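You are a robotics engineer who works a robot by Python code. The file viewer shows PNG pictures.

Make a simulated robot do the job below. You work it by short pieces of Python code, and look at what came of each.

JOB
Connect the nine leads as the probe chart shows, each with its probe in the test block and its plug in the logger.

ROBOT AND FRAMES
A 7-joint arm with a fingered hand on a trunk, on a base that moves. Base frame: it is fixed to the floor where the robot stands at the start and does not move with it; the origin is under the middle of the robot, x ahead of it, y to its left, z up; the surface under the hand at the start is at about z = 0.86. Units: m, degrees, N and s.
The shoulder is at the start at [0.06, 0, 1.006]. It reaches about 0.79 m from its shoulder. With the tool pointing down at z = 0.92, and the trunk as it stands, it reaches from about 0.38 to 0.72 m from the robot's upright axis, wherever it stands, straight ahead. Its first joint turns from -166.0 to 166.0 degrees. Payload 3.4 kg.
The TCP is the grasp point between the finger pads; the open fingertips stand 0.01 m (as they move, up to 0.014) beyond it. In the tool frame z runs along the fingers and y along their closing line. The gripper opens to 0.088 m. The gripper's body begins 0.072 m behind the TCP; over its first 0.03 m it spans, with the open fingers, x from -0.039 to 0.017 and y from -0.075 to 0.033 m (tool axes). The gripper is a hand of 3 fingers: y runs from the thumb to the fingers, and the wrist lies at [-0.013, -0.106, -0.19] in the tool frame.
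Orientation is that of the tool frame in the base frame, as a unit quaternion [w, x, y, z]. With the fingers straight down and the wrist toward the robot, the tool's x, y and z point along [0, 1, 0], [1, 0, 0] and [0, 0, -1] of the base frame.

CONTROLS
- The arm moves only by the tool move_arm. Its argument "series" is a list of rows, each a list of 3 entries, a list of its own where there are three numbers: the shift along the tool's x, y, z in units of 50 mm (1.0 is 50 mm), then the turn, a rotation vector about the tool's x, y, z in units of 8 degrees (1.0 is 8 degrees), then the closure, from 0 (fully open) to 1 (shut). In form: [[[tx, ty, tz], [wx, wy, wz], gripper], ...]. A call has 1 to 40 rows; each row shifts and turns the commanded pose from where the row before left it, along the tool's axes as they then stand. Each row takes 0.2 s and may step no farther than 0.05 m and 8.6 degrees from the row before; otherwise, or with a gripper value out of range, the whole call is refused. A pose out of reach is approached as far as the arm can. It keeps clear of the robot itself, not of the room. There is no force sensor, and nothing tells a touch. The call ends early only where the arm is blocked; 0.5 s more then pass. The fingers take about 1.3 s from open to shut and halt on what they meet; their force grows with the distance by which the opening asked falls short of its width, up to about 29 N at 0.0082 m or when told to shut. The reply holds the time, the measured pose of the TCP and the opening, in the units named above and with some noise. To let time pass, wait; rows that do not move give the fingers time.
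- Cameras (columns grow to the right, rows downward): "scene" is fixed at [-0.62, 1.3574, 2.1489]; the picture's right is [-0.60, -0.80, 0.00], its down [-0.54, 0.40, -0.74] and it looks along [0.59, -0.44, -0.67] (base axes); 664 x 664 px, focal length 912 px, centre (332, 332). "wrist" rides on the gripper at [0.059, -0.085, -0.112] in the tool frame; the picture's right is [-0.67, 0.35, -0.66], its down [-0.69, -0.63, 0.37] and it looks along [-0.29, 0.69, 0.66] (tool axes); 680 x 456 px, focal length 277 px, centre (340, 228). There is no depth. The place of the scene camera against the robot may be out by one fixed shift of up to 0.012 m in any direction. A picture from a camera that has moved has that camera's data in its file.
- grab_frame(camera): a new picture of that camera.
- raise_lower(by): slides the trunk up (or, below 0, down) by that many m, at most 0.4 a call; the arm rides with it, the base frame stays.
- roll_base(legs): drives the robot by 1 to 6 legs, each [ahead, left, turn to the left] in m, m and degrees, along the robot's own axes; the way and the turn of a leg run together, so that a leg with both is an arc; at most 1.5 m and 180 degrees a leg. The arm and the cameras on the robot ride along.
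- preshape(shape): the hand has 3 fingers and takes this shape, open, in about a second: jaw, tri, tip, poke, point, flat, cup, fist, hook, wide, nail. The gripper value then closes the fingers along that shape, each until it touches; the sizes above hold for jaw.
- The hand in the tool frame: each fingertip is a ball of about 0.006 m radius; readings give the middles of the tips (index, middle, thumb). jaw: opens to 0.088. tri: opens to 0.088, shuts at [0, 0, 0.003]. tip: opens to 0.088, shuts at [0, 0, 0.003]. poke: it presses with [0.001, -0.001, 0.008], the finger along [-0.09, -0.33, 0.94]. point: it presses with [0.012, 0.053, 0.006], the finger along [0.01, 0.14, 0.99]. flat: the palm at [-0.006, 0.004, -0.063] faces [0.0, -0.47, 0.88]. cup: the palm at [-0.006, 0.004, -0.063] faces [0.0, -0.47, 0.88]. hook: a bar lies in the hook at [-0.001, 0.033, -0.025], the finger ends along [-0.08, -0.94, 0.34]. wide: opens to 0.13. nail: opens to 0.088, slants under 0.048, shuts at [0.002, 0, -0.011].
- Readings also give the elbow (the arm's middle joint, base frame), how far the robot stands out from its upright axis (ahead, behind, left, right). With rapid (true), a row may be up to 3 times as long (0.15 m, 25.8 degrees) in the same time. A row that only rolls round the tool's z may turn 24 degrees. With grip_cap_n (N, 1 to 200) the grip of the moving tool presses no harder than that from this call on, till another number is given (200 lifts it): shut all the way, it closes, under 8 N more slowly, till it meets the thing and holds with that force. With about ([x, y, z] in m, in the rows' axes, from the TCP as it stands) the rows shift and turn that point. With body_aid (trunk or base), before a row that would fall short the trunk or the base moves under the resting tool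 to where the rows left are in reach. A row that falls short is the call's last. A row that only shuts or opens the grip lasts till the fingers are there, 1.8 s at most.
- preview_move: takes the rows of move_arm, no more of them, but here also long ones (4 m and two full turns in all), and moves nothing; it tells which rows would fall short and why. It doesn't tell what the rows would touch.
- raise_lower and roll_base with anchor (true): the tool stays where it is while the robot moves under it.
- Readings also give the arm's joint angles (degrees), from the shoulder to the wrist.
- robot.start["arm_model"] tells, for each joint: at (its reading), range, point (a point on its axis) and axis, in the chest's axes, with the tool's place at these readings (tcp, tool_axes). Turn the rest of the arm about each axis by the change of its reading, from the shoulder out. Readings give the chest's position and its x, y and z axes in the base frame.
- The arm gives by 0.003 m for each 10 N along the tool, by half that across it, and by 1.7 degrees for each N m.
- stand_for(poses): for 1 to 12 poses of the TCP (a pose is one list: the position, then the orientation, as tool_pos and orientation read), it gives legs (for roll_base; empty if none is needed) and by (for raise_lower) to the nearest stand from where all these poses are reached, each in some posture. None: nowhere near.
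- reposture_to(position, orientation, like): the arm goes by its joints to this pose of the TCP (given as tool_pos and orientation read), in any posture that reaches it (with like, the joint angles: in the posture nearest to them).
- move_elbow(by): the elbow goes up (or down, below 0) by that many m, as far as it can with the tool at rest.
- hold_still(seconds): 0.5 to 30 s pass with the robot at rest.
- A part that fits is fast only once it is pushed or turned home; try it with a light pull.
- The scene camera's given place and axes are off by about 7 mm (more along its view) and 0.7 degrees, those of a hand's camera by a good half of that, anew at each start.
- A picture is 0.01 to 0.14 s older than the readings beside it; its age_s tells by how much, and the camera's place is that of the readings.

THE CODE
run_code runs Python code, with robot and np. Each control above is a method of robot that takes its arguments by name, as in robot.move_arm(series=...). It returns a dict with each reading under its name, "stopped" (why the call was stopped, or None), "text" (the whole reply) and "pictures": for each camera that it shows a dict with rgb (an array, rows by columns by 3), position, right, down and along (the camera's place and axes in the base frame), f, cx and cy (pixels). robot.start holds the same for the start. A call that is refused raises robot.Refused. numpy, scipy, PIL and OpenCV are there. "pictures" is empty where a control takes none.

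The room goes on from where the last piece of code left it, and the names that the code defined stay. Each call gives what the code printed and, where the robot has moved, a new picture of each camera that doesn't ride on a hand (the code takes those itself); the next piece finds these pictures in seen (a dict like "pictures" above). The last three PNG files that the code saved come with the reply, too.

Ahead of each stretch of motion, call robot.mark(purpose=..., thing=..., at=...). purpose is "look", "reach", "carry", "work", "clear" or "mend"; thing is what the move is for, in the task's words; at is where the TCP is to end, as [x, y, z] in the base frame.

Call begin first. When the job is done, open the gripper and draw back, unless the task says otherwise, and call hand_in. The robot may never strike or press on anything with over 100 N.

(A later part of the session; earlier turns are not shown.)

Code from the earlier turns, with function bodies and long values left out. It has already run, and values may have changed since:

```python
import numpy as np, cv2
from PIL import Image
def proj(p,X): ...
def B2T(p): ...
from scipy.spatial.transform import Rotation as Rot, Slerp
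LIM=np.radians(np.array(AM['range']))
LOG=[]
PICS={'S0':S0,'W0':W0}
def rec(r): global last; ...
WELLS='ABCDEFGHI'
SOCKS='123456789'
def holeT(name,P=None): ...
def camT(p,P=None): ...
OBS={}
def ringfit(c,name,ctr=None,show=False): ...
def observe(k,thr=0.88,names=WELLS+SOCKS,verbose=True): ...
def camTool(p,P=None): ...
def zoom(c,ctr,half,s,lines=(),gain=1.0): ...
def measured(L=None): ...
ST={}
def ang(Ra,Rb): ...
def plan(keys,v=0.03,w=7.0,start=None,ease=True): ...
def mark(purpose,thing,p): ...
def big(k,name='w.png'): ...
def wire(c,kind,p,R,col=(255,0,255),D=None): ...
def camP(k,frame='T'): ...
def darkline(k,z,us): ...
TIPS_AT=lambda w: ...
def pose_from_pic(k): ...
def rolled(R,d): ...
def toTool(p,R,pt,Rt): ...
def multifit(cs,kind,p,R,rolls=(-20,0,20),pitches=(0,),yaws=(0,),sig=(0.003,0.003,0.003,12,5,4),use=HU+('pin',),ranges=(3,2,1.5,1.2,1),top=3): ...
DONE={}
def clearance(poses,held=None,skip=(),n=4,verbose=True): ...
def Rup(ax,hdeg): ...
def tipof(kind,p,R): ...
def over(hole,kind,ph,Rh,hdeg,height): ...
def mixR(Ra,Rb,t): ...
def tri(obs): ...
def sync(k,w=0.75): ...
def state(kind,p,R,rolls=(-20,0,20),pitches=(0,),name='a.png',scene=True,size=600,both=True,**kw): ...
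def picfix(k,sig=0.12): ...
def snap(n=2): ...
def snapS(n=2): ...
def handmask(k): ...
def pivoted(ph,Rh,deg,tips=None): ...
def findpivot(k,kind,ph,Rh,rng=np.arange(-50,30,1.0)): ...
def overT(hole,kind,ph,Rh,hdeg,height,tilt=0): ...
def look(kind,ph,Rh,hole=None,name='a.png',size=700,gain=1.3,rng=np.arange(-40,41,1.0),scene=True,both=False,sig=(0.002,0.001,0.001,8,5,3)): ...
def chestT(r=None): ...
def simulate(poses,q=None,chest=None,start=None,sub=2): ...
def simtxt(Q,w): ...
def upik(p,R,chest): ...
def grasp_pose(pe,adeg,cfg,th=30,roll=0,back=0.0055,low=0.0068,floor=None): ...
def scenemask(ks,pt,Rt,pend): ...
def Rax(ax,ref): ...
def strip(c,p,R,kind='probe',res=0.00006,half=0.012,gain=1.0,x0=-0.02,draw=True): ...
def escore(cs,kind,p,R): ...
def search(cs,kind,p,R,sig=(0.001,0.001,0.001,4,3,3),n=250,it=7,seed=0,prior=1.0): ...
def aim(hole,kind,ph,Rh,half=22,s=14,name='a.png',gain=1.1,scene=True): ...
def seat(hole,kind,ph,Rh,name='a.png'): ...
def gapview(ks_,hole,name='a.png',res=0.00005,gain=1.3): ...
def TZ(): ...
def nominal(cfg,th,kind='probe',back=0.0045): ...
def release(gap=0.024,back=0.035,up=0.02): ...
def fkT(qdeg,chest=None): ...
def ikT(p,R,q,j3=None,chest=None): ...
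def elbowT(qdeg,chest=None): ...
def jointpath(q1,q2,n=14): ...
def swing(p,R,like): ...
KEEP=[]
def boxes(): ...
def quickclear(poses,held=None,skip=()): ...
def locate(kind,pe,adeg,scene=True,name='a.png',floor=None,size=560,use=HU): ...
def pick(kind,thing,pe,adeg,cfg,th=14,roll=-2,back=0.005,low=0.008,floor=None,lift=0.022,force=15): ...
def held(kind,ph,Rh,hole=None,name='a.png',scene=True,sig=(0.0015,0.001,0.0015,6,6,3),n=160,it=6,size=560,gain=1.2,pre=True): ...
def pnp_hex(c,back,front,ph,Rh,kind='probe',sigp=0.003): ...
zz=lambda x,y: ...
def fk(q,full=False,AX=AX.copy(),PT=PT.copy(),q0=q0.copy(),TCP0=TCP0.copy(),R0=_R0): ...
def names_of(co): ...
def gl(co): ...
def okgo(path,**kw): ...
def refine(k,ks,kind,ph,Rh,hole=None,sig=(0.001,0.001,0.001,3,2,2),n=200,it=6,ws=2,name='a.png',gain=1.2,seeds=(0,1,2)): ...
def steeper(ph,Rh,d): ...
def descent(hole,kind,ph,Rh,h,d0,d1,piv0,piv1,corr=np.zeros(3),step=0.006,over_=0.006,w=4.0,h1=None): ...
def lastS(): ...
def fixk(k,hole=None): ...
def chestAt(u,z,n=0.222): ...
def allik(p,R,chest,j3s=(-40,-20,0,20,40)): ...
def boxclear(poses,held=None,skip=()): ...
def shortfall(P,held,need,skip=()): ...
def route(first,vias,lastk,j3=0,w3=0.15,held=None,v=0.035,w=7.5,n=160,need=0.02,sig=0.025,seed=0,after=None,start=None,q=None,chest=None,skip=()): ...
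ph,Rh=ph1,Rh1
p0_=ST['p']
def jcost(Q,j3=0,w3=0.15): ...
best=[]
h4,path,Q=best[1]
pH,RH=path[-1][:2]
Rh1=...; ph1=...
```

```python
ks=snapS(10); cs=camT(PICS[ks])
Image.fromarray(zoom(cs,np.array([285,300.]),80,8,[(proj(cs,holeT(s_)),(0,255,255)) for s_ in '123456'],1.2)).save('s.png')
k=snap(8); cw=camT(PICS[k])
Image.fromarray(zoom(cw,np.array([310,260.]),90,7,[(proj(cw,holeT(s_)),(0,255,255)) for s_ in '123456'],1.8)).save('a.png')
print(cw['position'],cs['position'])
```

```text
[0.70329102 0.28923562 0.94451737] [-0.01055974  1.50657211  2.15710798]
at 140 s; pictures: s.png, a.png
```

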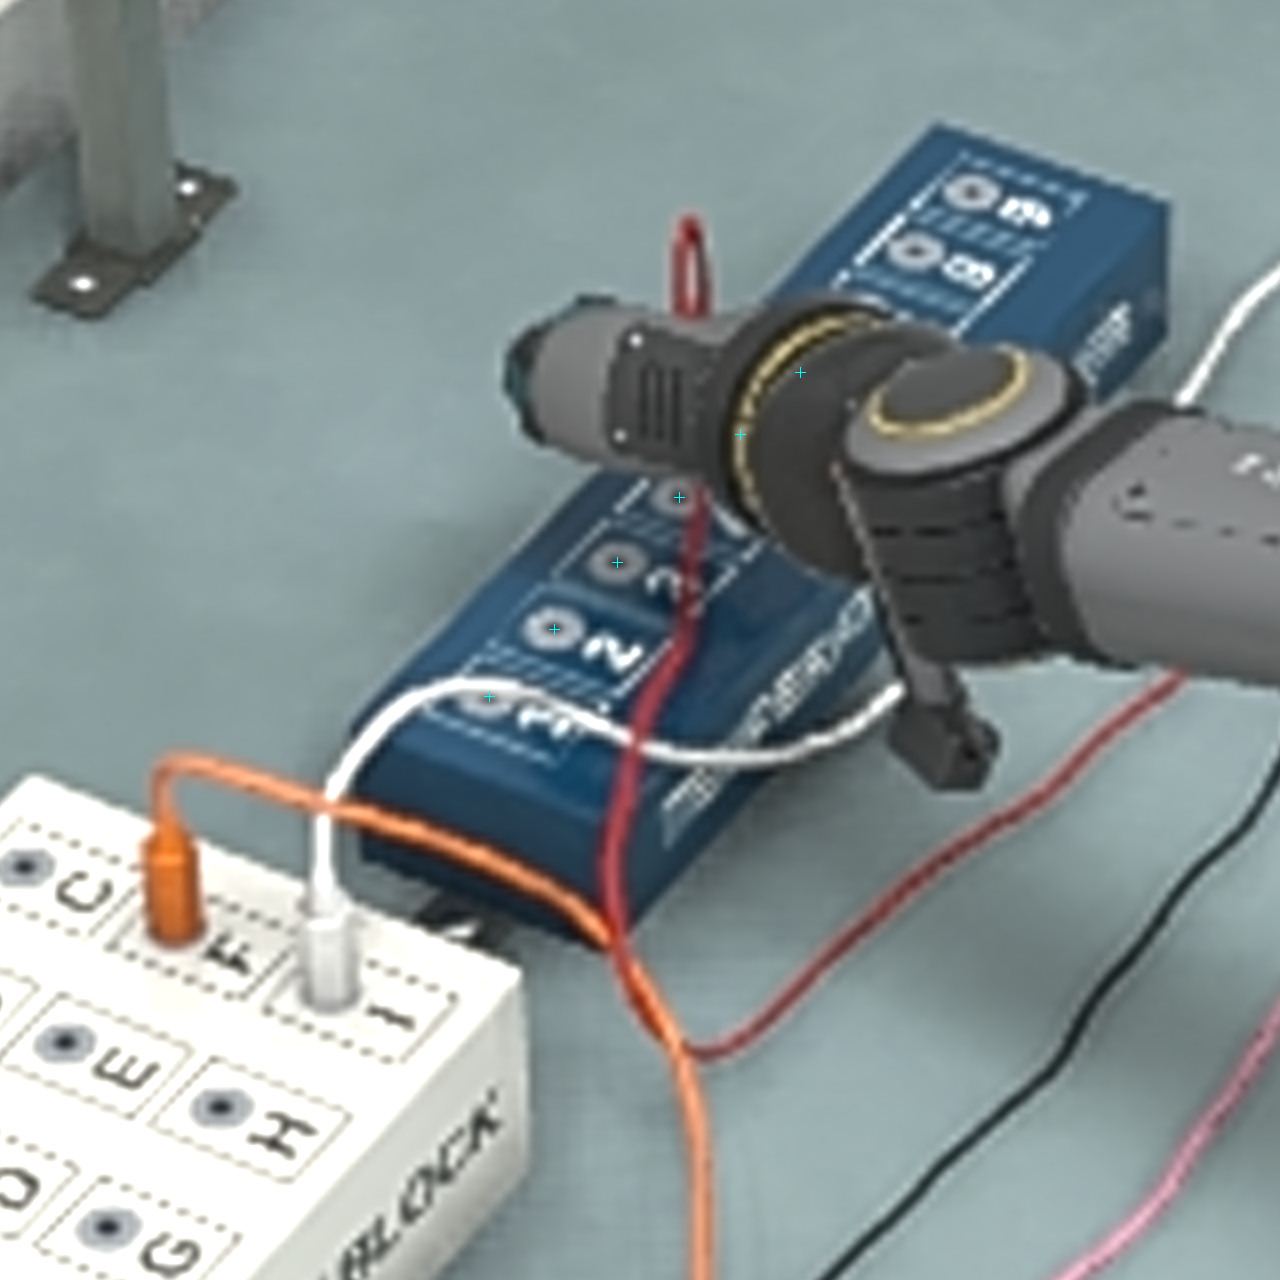

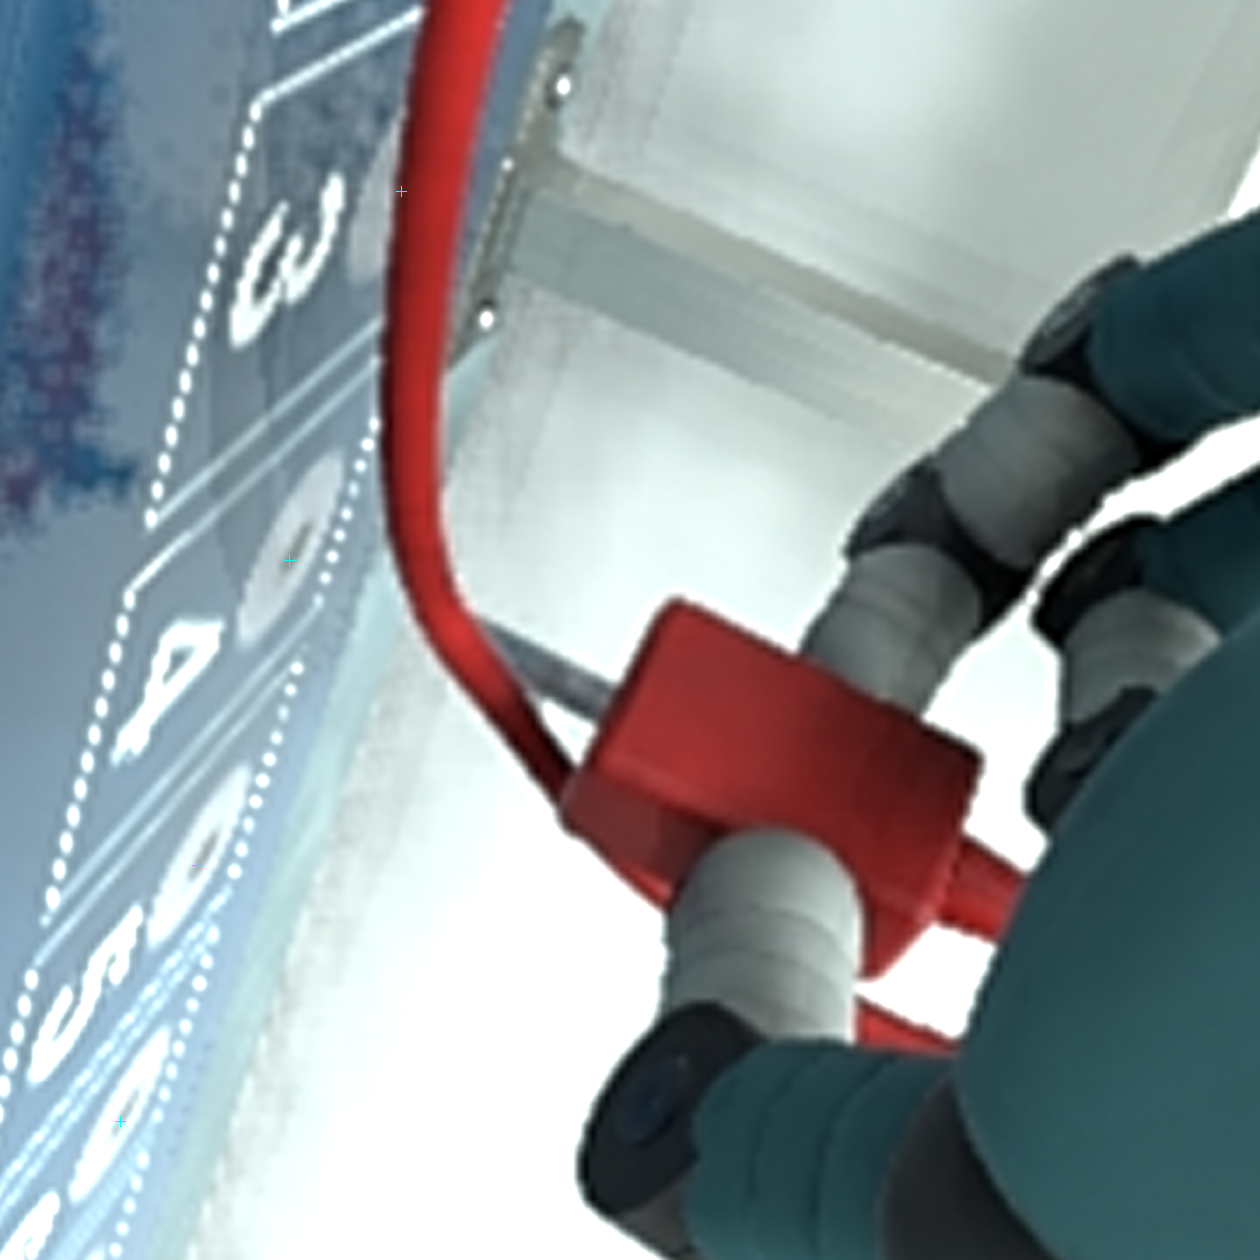

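```python
def along_ray(c,uv):
    d=c['right']*(uv[0]-c['cx'])/c['f']+c['down']*(uv[1]-c['cy'])/c['f']+c['along']; return d/np.linalg.norm(d)
def curve3d(cw,wpts,cs,spts,rng=(0.04,0.3)):
    S=np.array(spts,float); t=np.linspace(0,len(S)-1,600); S=np.stack([np.interp(t,np.arange(len(S)),S[:,i]) for i in (0,1)],1); out=[]
    for uv in wpts:
        ds=np.arange(rng[0],rng[1],0.0003); X=cw['position']+ds[:,None]*along_ray(cw,uv); U=proj(cs,X)
        D=np.linalg.norm(U[:,None]-S[None],axis=2).min(1); j=D.argmin(); out.append(np.r_[X[j],ds[j],D[j]])
    return np.array(out)
sp=np.array([(700,230),(706,300),(704,400),(700,490),(695,540),(688,600),(682,650),(650,700),(632,760),(615,840),(612,900),(625,970),(660,1025),(700,1055)])/8+[205,220]
wp=np.array([(465,0),(440,130),(418,290),(410,430),(415,540),(445,620),(490,685),(545,775),(620,865),(660,890),(870,1020),(940,1050)])/7+[220,170]
wp=np.vstack([np.array([(692,0),(650,130),(600,250)])/2,wp])
X=curve3d(cw,wp,cs,sp)
H=holeT('4')
for x in X: print(((x[:3]-H)*1e3).round(1),round(x[3],3),round(x[4],1))
pt,Rt=pose_from_pic(k); pw,Rw=pt+Rt@ph1,Rt@Rh1
print('plug centre',((pw-H)*1e3).round(1),Rw.round(2))
```

```text
[-51.9 102.5  16.8] 0.072 0.1
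[-47.2  90.6  15.4] 0.075 0.0
[-43.5  75.1  12.8] 0.081 0.0
[-38.3  60.   11.4] 0.09 0.1
[-34.2  52.1  10.9] 0.096 0.0
[-28.1  40.5  10.6] 0.106 0.1
[-22.1  28.5  11. ] 0.117 0.0
[-16.7  17.9  12.2] 0.127 0.0
[-13.2  10.6  15.1] 0.134 0.0
[-10.    4.8  19. ] 0.139 0.0
[-5.4 -4.2 24.5] 0.148 0.0
[ -0.8 -12.9  32.2] 0.156 0.1
[  0.2 -14.5  35.8] 0.158 0.1
[  2.8 -20.   55.7] 0.165 0.0
[  3.3 -20.3  62. ] 0.167 0.0
plug centre [ 0.4 -1.2 40.2] [[-0.02 -0.92 -0.4 ]
 [ 0.07 -0.4   0.91]
 [-1.   -0.01  0.08]]
at 140 s; pictures: none, as the robot has not moved
```

```python
for s_ in '456':
    try: print(s_,ringfit(camT(PICS[k]),s_))
    except Exception as e: print(e)
print([(np.round(B2T(L['p'])*1e3,1)) for L in LOG[-1:]],(measured()[0]*1e3).round(1),(ST['p']*1e3).round(1),(pH*1e3).round(1),(pose_from_pic(k)[0]*1e3).round(1))
```

```text
4 (array([261.67743813, 248.83071932]), array([-0.00014546,  0.00094727]), np.float64(0.850941363759527))
5 (array([248.64605073, 292.31272204]), array([0.00007476, 0.00099276]), np.float64(0.8395431086134773))
6 (array([237.53210147, 328.9968768 ]), array([0.00004602, 0.00104059]), np.float64(0.8385333131078178))
[array([825.7, 190.3, 952.1])] [826.3 191.5 951.3] [826.7 193.2 948.8] [826.9 193.9 947.8] [826.9 192.7 950.5]
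at 140 s; pictures: none, as the robot has not moved
```

```python
def fixk(k,hole=None,thr=0.8):
    observe(k,verbose=False,thr=thr,names=[h for h in WELLS+SOCKS if h!=hole and h not in DONE])
    for h in [b for a,b in OBS if a==k]:
        if np.linalg.norm(OBS[(k,h)]-proj(camT(PICS[k]),holeT(h)))>0.0035*277/np.linalg.norm(holeT(h)-camT(PICS[k])['position']): OBS.pop((k,h))
    r=[b for a,b in OBS if a==k]
    if r: picfix(k)
    return r
def aim(hole,kind,ph,Rh,half=22,s=14,name='a.png',gain=1.1,scene=True,own=False,thr=0.8):
    """the pin's tip and the hole in both cameras, with and without the expected outline"""
    k=snap(4); r=fixk(k,None if own else hole,thr)
    pt,Rt=pose_from_pic(k); p,R=pt+Rt@ph,Rt@Rh; H=holeT(hole); t=np.linspace(0,2*np.pi,40); circ=np.stack([np.cos(t),np.sin(t),0*t],1)
    print(k,'rings',r,'pic-cmd',((pt-ST['p'])*1e3).round(1),'meas-cmd',((measured()[0]-ST['p'])*1e3).round(1),'tip - hole',((tipof(kind,p,R)-H)*1e3).round(1))
    cols=[]; cams=[(camT(PICS[k]),half,s)]
    if scene: ks=snapS(5); cams.append((camT(PICS[ks]),half/2,2*s))
    for c,hf,sc in cams:
        L=wire(c,kind,p,R)+[(proj(c,H+(0.0026 if kind=='probe' else 0.0021)*circ),(0,255,255)),(proj(c,H+0.008*circ),(0,255,255))]; ctr=proj(c,H+[0,0,0.004 if kind=='probe' else 0.008])
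        g=gain if c['f']<500 else 1.1
        cols.append(np.vstack([zoom(c,ctr,hf,sc,L,g),zoom(c,ctr,hf,sc,(),g)]))
    Image.fromarray(np.hstack(cols)).save(name)
    Image.fromarray(np.vstack([strip(camTool(PICS[k]),ph,Rh,kind,gain=max(1.3,gain),draw=d) for d in (True,False)])).save('strip.png')
    return k
print(fixk(k),((pose_from_pic(k)[0]-ST['p'])*1e3).round(1))
cw=camP(k,'tool')
out=[search([cw],'plug',ph1,Rh1,sig=(0.0006,0.0006,0.0006,3,2,2),n=150,seed=s_) for s_ in range(3)]
for a,b,s_ in out: print((a*1e3).round(1),b[:,0].round(3),(tipof('plug',a,b)*1e3).round(1),round(s_))
ph=np.mean([o[0] for o in out],0); Rh=Rot.from_matrix([o[1] for o in out]).mean().as_matrix()
sync(k,0.9)
p1,R1=overT('4','plug',ph,Rh,h4,0.002,tilt=2)
print((p1-ST['p'])*1e3,ang(R1,ST['R']))
mark('carry','red plug',p1)
okgo(plan([(p1,R1,None)],v=0.006,w=3),fuse=0.2)
k=aim('4','plug',ph,Rh,half=40,s=8,gain=1.8)
```

```text
['4', '5', '6'] [-0.3 -1.   1.8]
[ 3.8 -1.  -6.3] [ 0.922 -0.042  0.385] [29.6 -2.1  4.5] 158
[ 3.8 -1.  -6.4] [ 0.922 -0.04   0.386] [29.6 -2.1  4.4] 158
[ 3.8 -1.  -6.3] [ 0.922 -0.041  0.386] [29.5 -2.1  4.5] 157
[  0.44705756   0.89174742 -10.06360187] 2.880123973150074
rows 3 err mm [ 0.6 -0.5 -1. ] deg [0.33 0.05 0.23] t 141.4 stopped None tcpT [0.8279 0.1924 0.9393] gap 0.0096 q [16.8, 14.1, 3.3, 100.0, -110.2, 15.4, 42.6] baseT [0.222 0.398] 0.2 chest z 0.8784
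W52 rings [] pic-cmd [-0.1 -0.3 -0.5] meas-cmd [ 0.5 -0.4 -0.8] tip - hole [ 0.  -0.2  1.3]
at 141 s; pictures: scene, a.png, strip.png
```

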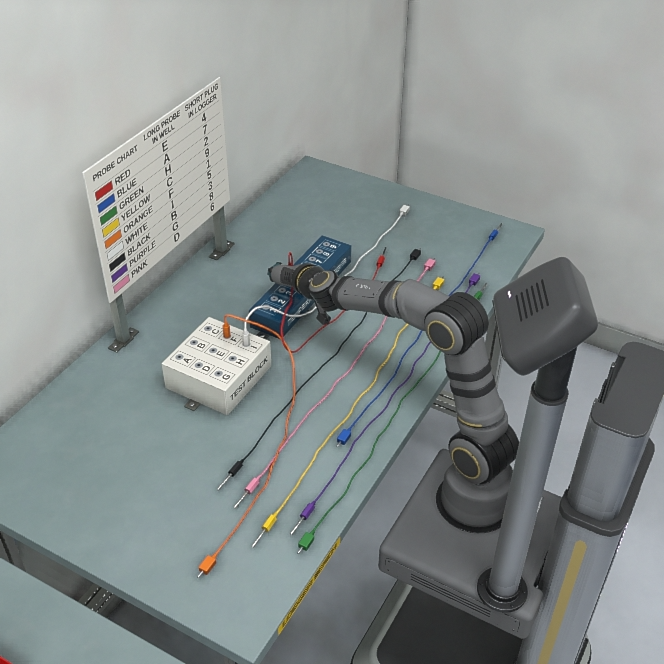

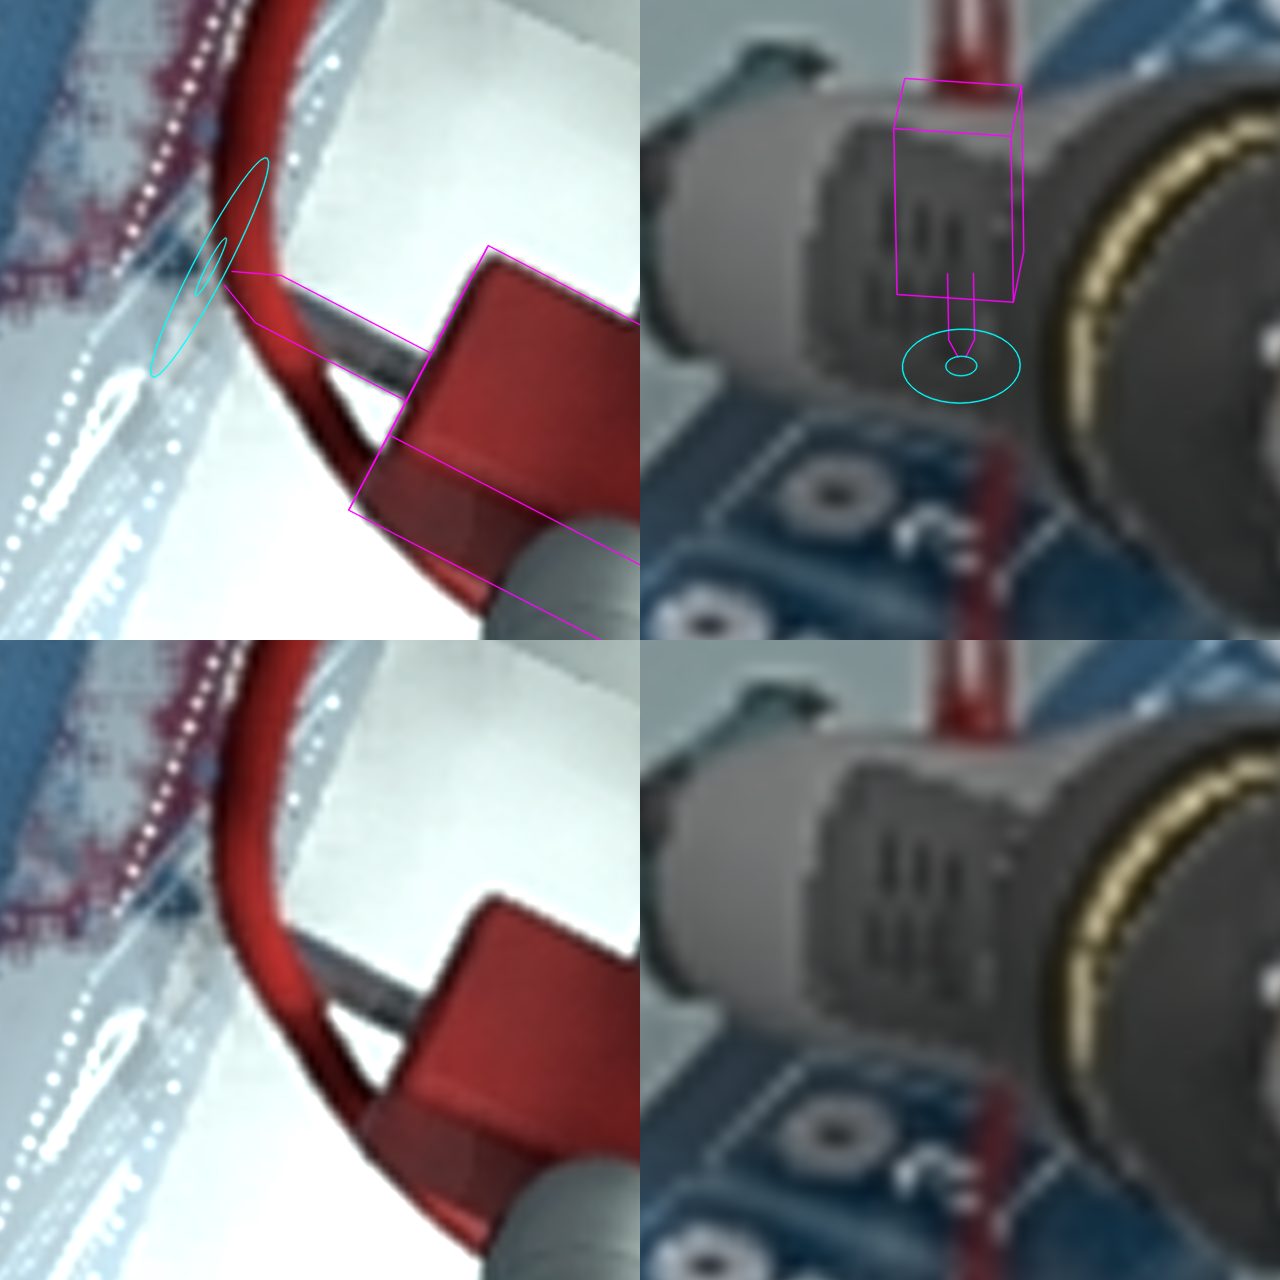

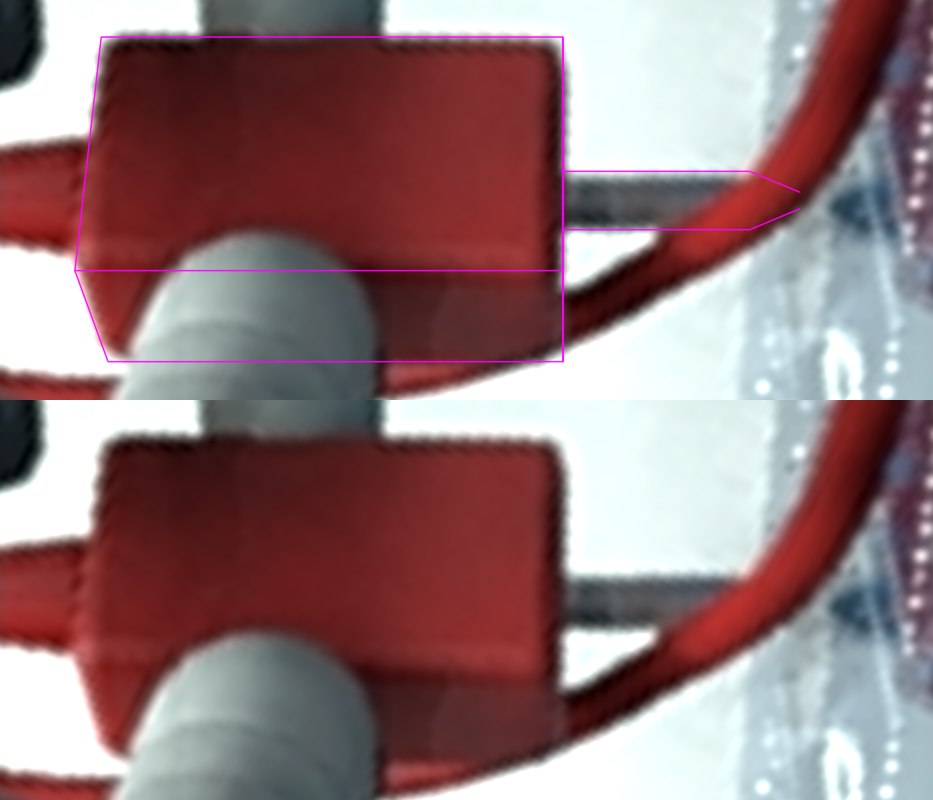

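```python
P=[overT('4','plug',ph,Rh,h_,0.0028,tilt=1)+(1.0,) for h_ in (-71,-76.5,-82,-86)]
clearance(P,n=6); print(simtxt(*simulate(P)))
mark('carry','red plug',P[-1][0])
if okgo(P,fuse=0.25):
    h4=-86
    k=aim('4','plug',ph,Rh,half=40,s=8,gain=1.6); big(k)
```

```text
clear: white arc -22mm flange2@3, orange arc 21mm wrist@3, logger 24mm tip_@0, table 48mm camera@0, block 59mm camera@3, tail I 64mm wrist@3
end [ 10.  21.   5.  91. -91.  40.  31.] j1 10..15 j4 91..100 j5 -107..-91 j6 21..40 j7 31..40 step 8 miss 0
rows 4 err mm [ 0.4  1.2 -1.7] deg [ 0.24 -0.03  0.27] t 142.6 stopped None tcpT [0.8239 0.193  0.9403] gap 0.0095 q [10.1, 21.1, 4.5, 91.1, -91.0, 39.2, 30.8] baseT [0.222 0.398] 0.2 chest z 0.8784
W53 rings [] pic-cmd [ 1.2  1.9 -2.1] meas-cmd [ 0.3  0.9 -1.3] tip - hole [1.2 2.3 0.3]
at 143 s; pictures: scene, a.png, strip.png, w.png
```

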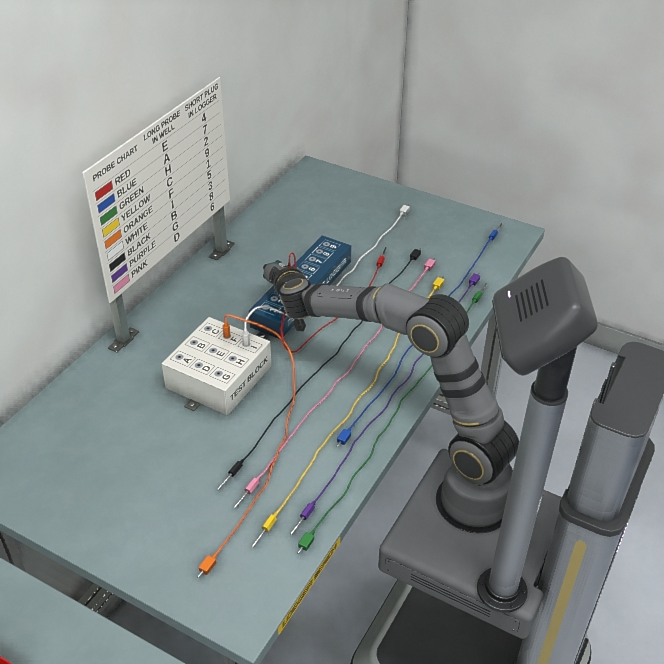

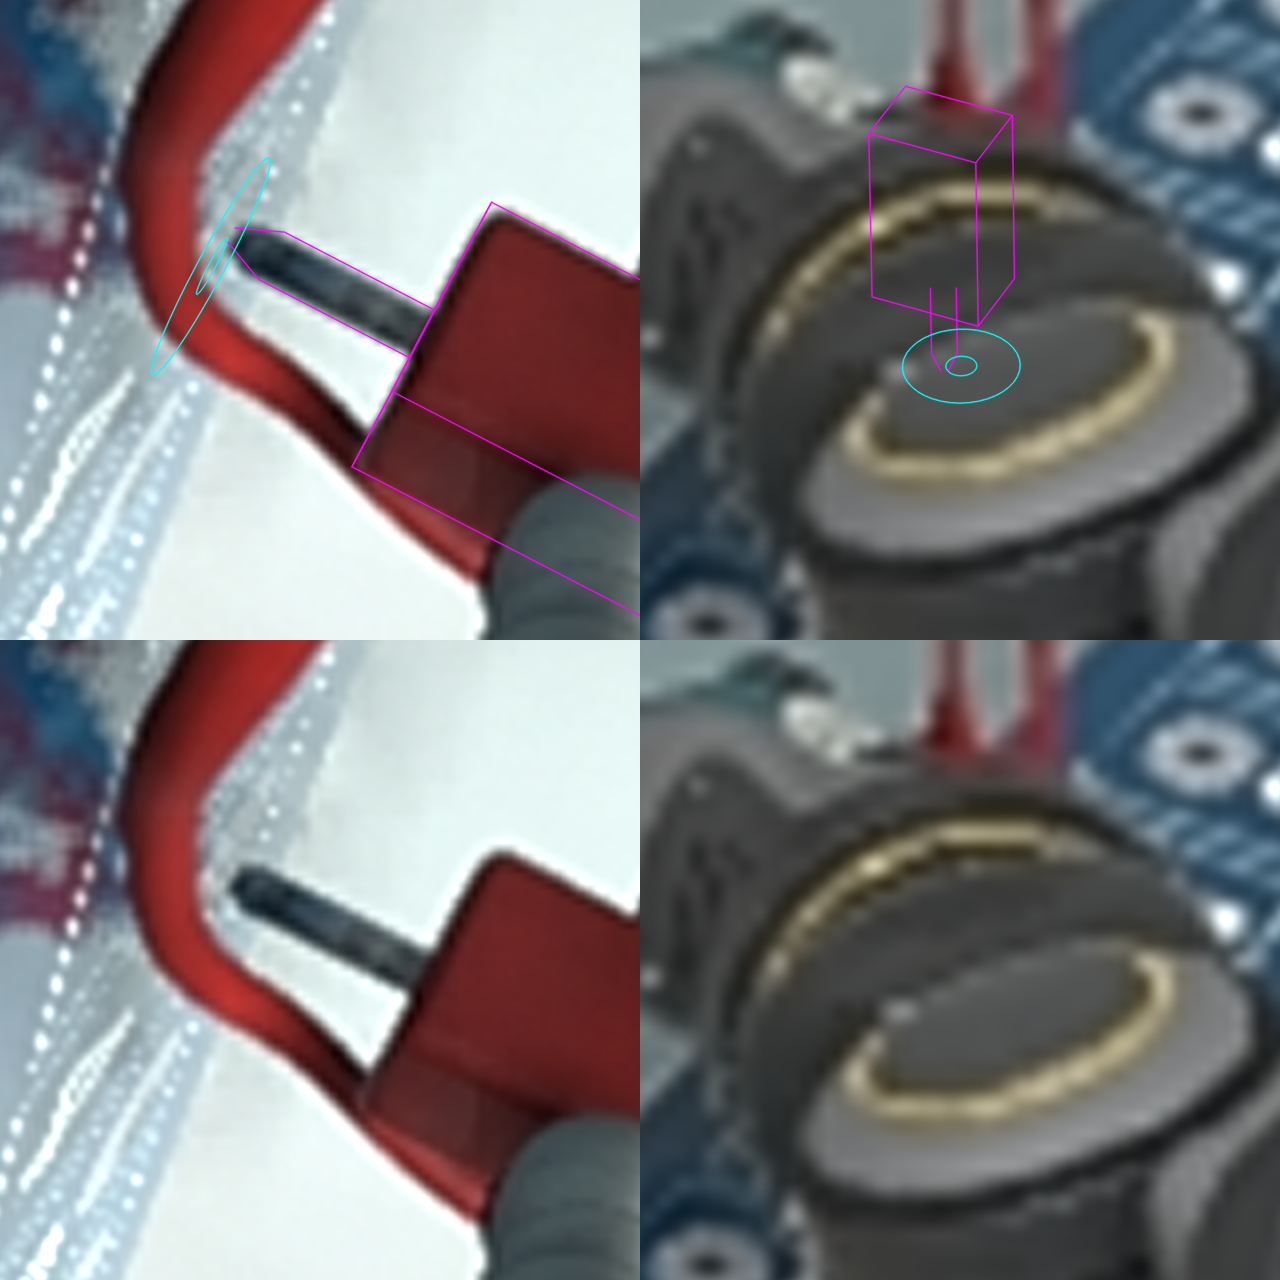

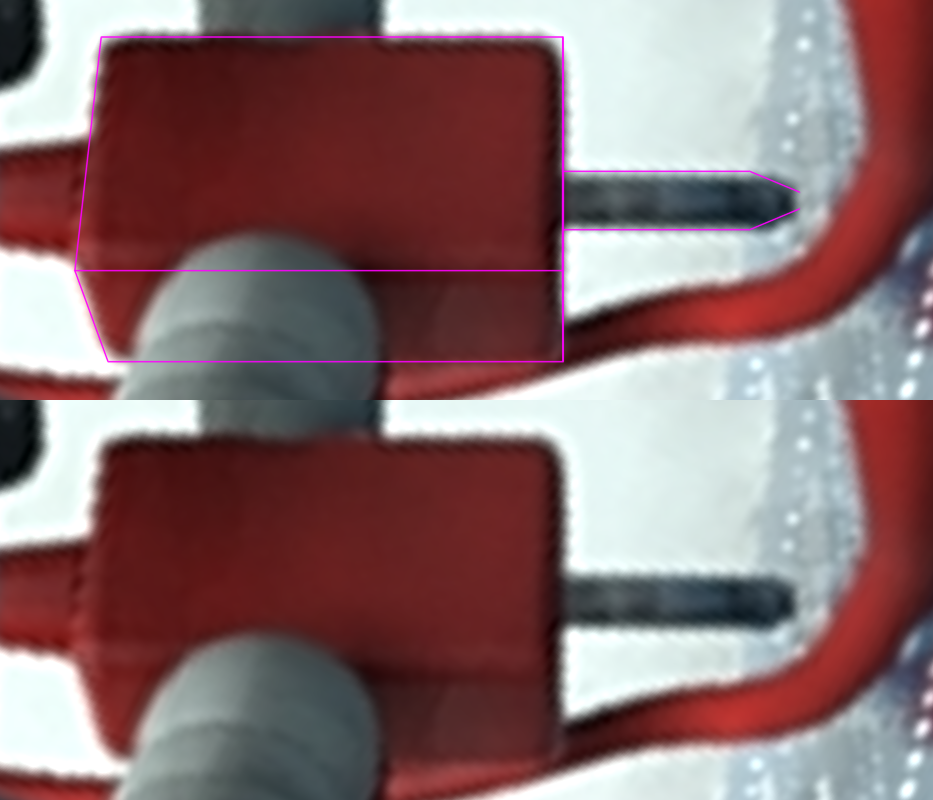

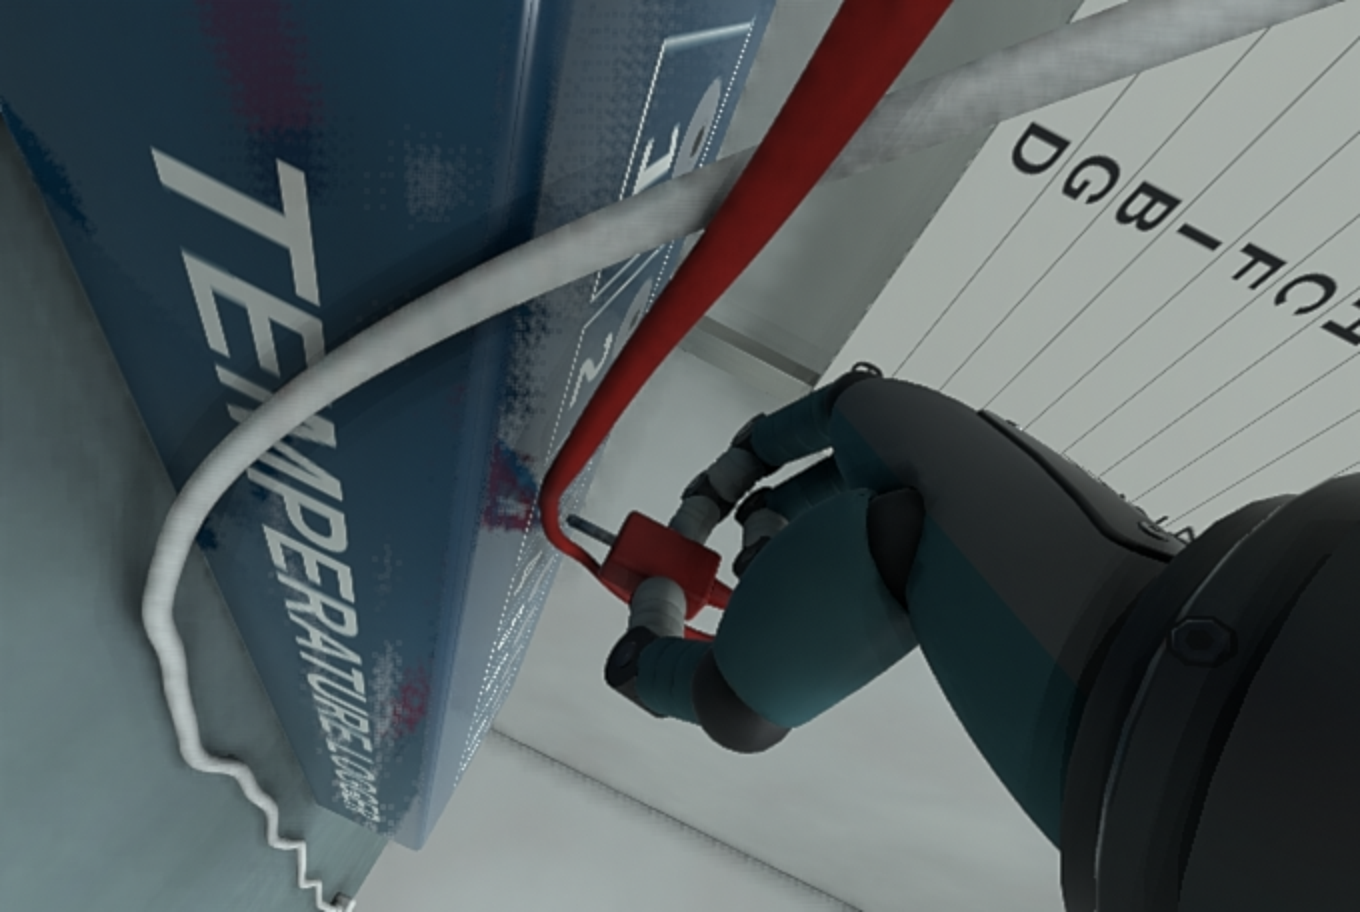

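```python
for i in range(3):
    r=robot.grab_frame(camera='wrist'); print(r['pictures']['wrist']['position'], r.get('tool_pos'), r.get('joint angles'))
for s_ in '12345':
    print(s_,ringfit(camT(PICS[k]),s_))
pf,Rf=fkT(last['joint angles']); print('fk',(pf*1e3).round(1),(ST['p']*1e3).round(1))
cw=camT(PICS[k]); t=np.linspace(0,2*np.pi,40); circ=np.stack([np.cos(t),np.sin(t),0*t],1)
L=[(proj(cw,holeT(s_)+r_*circ),(0,255,255)) for s_ in '123456' for r_ in (0.0021,0.008)]
Image.fromarray(np.hstack([zoom(cw,proj(cw,holeT('1')),40,8,L,1.6),zoom(cw,proj(cw,holeT('1')),40,8,(),1.6)])).save('a.png')
```

```text
[0.5403 0.589  0.927 ] None None
[0.5403 0.589  0.927 ] None None
[0.5403 0.589  0.927 ] None None
1 (array([347.25163756,  72.11254972]), array([-0.00119058,  0.00197663]), np.float64(0.38332298470522075))
2 (array([316.01524742, 159.99628658]), array([-0.00185139,  0.00349818]), np.float64(0.5878887921588918))
3 (array([296.40014423, 219.9895076 ]), array([0.00118737, 0.00052543]), np.float64(0.30712918938511036))
4 (array([278.5370901 , 266.72614044]), array([-0.00214605, -0.00151937]), np.float64(0.016625210358660825))
5 (array([270.11881914, 293.86756887]), array([ 0.00105822, -0.00421912]), np.float64(0.1075365332677829))
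fk [825.5 191.7 939.5] [824.5 193.1 940.9]
at 143 s; pictures: a.png
```

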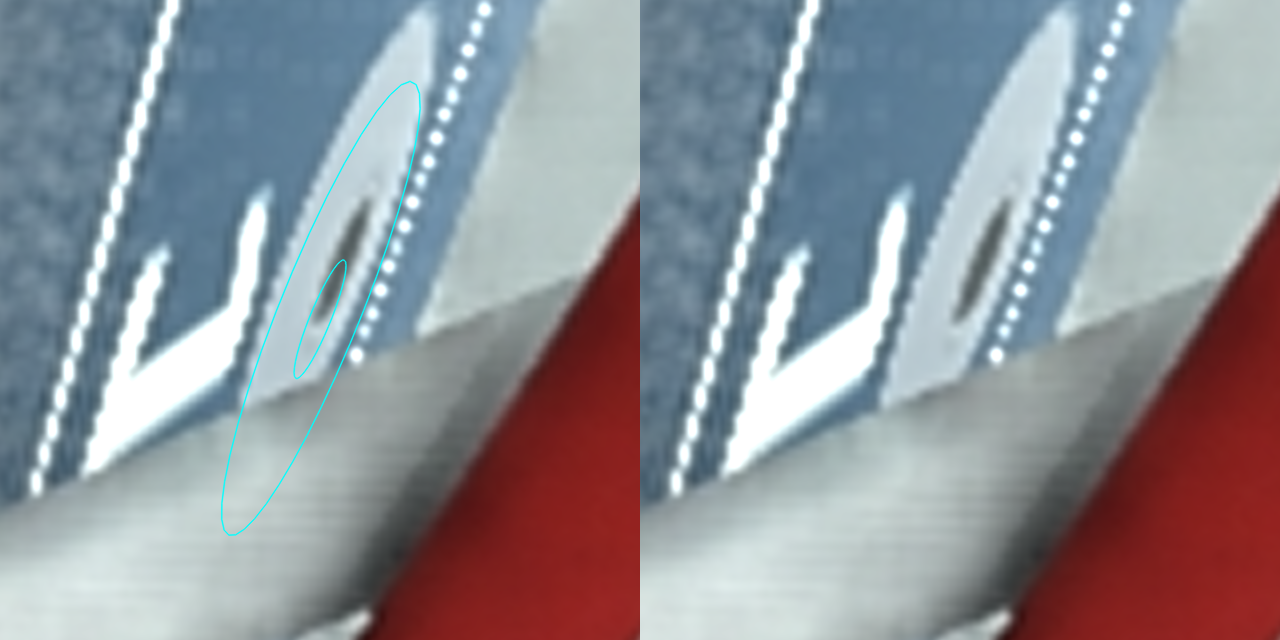

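```python
OBS[(k,'1')]=proj(cw,holeT('1'))+np.array([23,-58])/8
picfix(k); pt,Rt=pose_from_pic(k); print(PICS[k]['dT']*1e3,(pt-ST['p'])*1e3,(tipof('plug',pt+Rt@ph,Rt@Rh)-holeT('4'))*1e3,(Rt@Rh)[:,0])
cw=camT(PICS[k]); cs=camT(PICS[lastS()]); pw,Rw=pt+Rt@ph,Rt@Rh
L=[(proj(cw,holeT(s_)+r_*circ),(0,255,255)) for s_ in '123456' for r_ in (0.0021,0.008)]
ax=[(proj(cs,np.array([pw-Rw[:,0]*0.014,pw-Rw[:,0]*0.03])),(0,255,255))]
Image.fromarray(np.vstack([np.hstack([zoom(cw,proj(cw,holeT('4')),32,10,L,1.3),zoom(cw,proj(cw,holeT('4')),32,10,(),1.3)]),np.hstack([zoom(cs,proj(cs,pw),32,10,wire(cs,'plug',pw,Rw)+ax,1.3),zoom(cs,proj(cs,pw),32,10,(),1.3)])])).save('a.png')
```

```text
[-0.19848445 -2.04708817 -0.04686445] [ 0.96540736 -0.15886936 -2.18691846] [1.01893916 0.27874295 0.2219065 ] [-0.00167542  0.02238722 -0.99974797]
at 143 s; pictures: a.png
```

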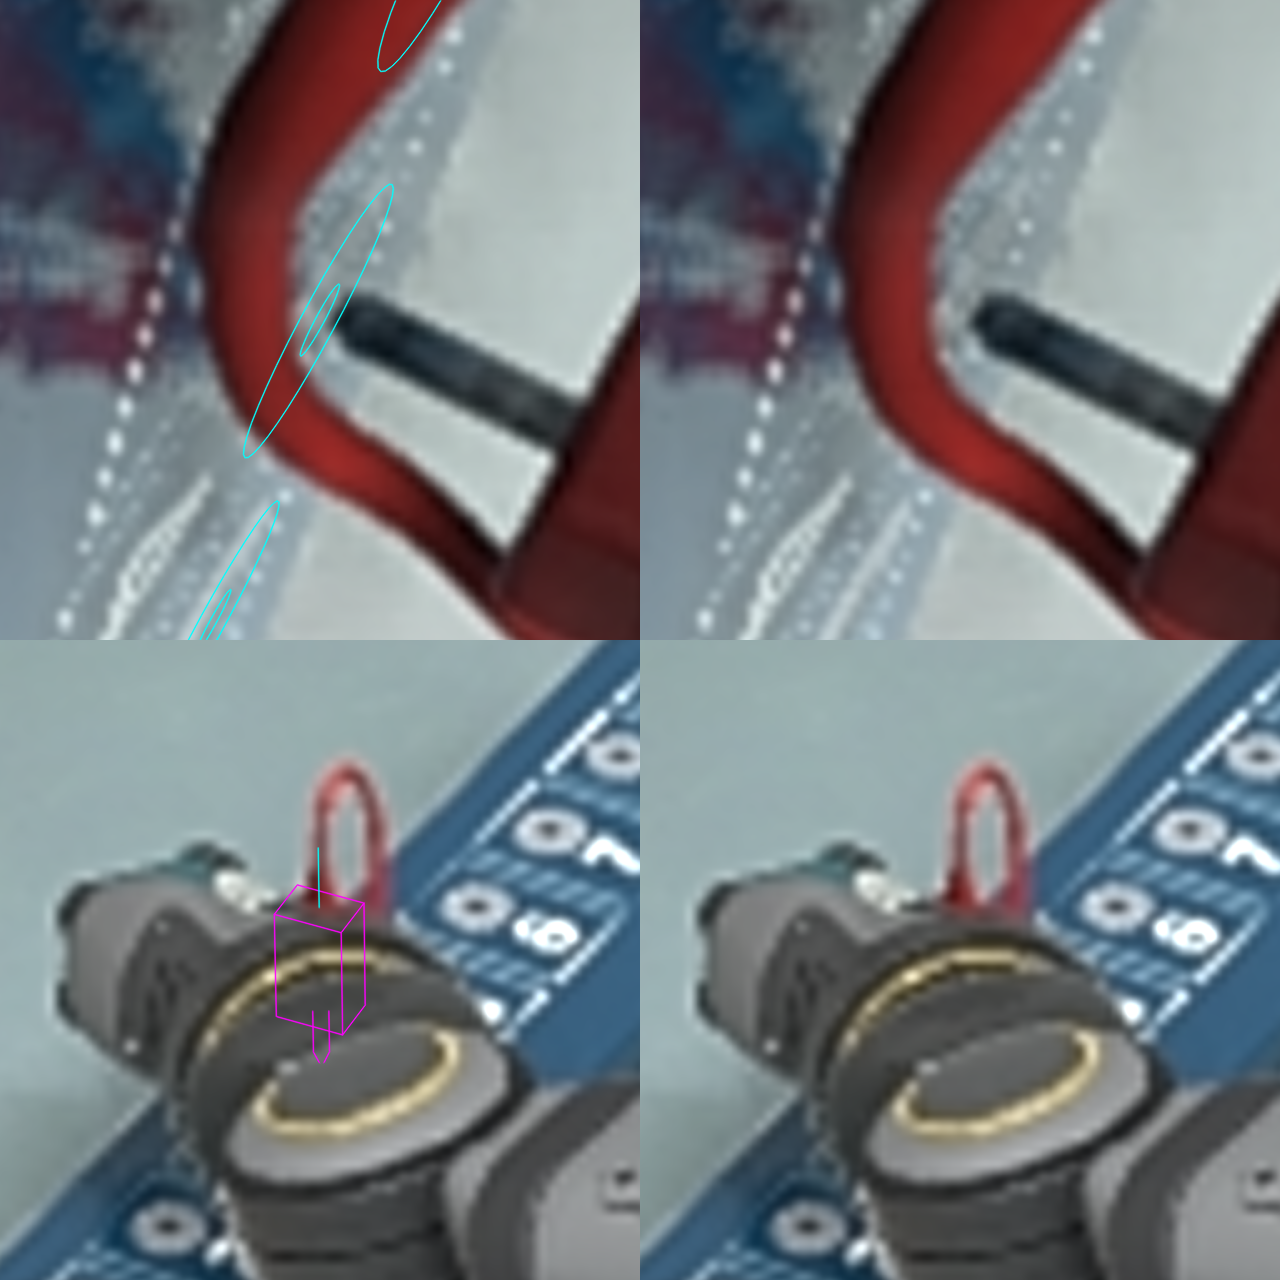

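```python
sync(k,0.85)
P=[over('4','plug',ph,Rh,h4,z_)+(1.0,) for z_ in (0.0004,-0.003,-0.007)]
print([((p-ST['p'])*1e3).round(1) for p,R,g in P])
mark('work','red plug into socket 4',P[-1][0])
okgo(P,fuse=0); print(last['fingertips'])
k=aim('4','plug',ph,Rh,half=40,s=8,gain=1.4,scene=False)
```

```text
[array([-1. ,  0.3,  0. ]), array([-1. ,  0.3, -3.4]), array([-1. ,  0.3, -7.4])]
rows 3 err mm [-1.  -0.1  2.8] deg [ 0.01 -0.14 -0.21] t 143.5 stopped None tcpT [0.823  0.1925 0.9348] gap 0.0095 q [9.3, 21.8, 4.0, 92.0, -93.8, 40.6, 33.6] baseT [0.222 0.398] 0.2 chest z 0.8792
[[0.0031, 0.01, -0.0097], [-0.0073, -0.0014, -0.0488], [0.0031, -0.0138, -0.012]]
W54 rings [] pic-cmd [-0.8  0.7  2.3] meas-cmd [-1.  -0.1  2.8] tip - hole [-0.7  0.8 -4.7]
at 144 s; pictures: scene, a.png, strip.png
```

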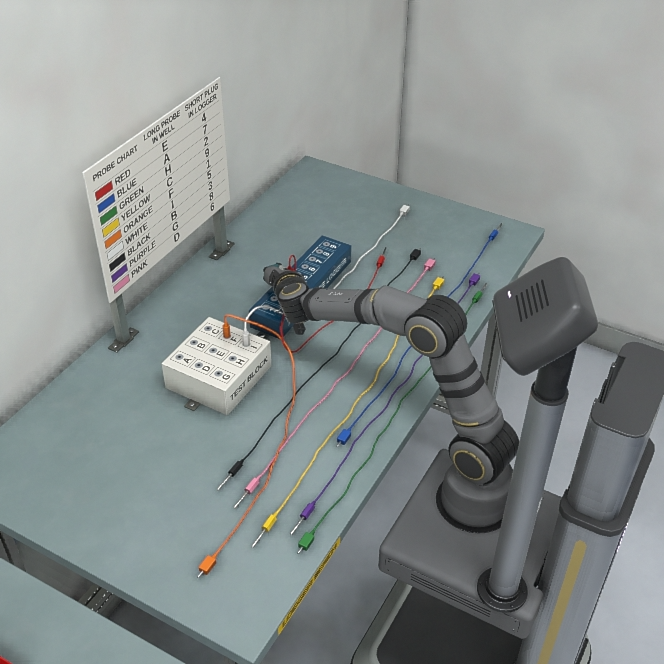

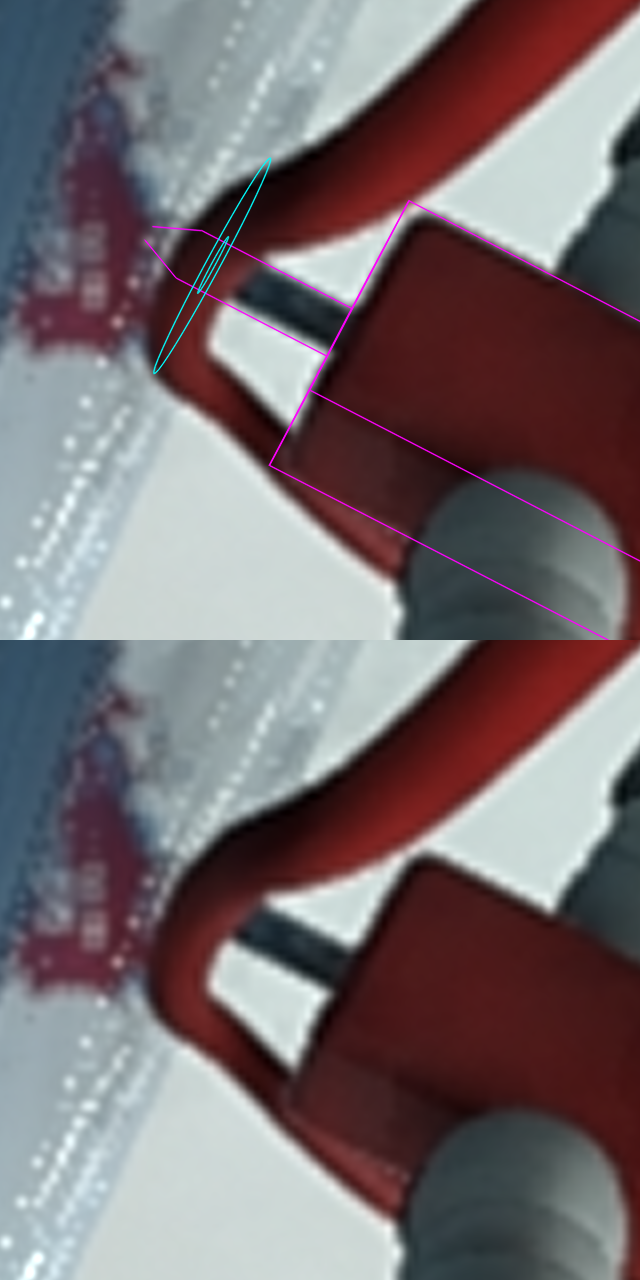

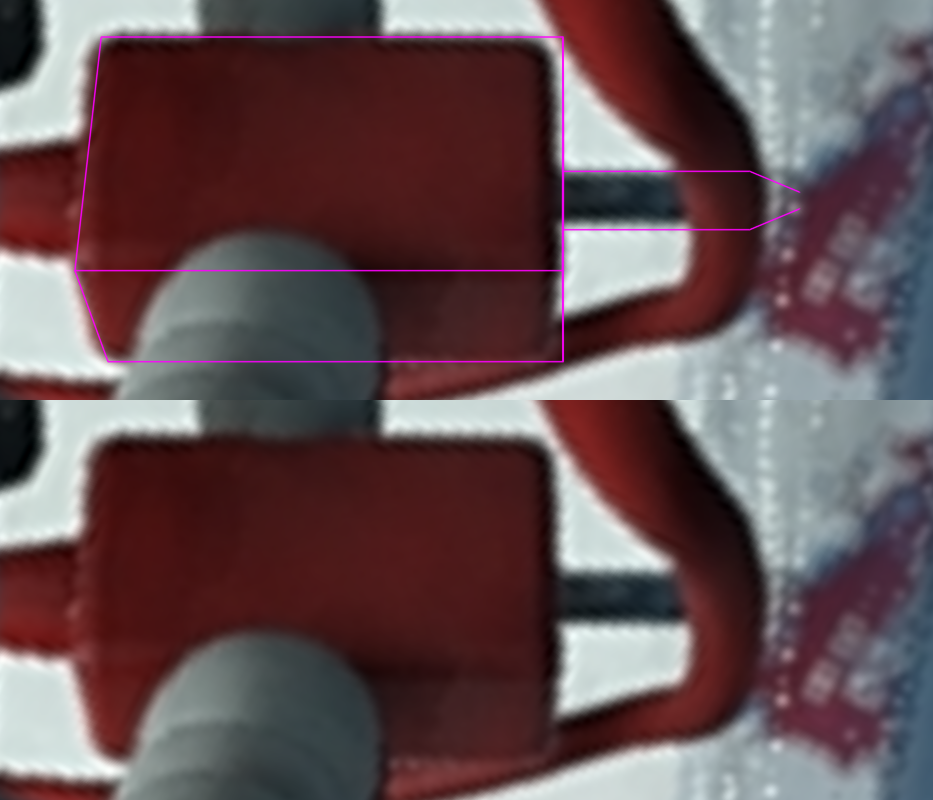

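```python
big(k)
cw=camT(PICS[k])
L=[(proj(cw,holeT(s_)+r_*circ),(0,255,255)) for s_ in '123456' for r_ in (0.0022,0.008)]
Image.fromarray(np.hstack([zoom(cw,proj(cw,holeT('1')),40,8,L,1.6),zoom(cw,proj(cw,holeT('1')),40,8,(),1.6)])).save('a.png')
print(last['text'])
```

```text
time: 143.5
tool_pos: [0.6722, 0.5124, 0.9348]
orientation: [0.482, 0.445, 0.703, -0.274]
finger_gap: 0.0095
shape: nail
fingertips: [[0.0031, 0.01, -0.0097], [-0.0073, -0.0014, -0.0488], [0.0031, -0.0138, -0.012]]
joint angles: [9.3, 21.8, 4.0, 92.0, -93.8, 40.6, 33.6]
elbow: [0.2144, 0.515, 1.1079]
joints allow a turn about the tool's z of: [120.0, -80.0]
trunk travel left (down, up): [-0.352, 0.238]
robot x, y, heading: [0.0399, 0.4537, 24.4]
stands out: [0.645, 0.275, 0.27, 0.267]
chest position: [0.038, 0.4579, 0.8792]
chest axes: [[0.9115, 0.4113, 0.0003], [-0.4113, 0.9115, -0.0006], [-0.0005, 0.0004, 1.0]]
at 144 s; pictures: w.png, a.png
```

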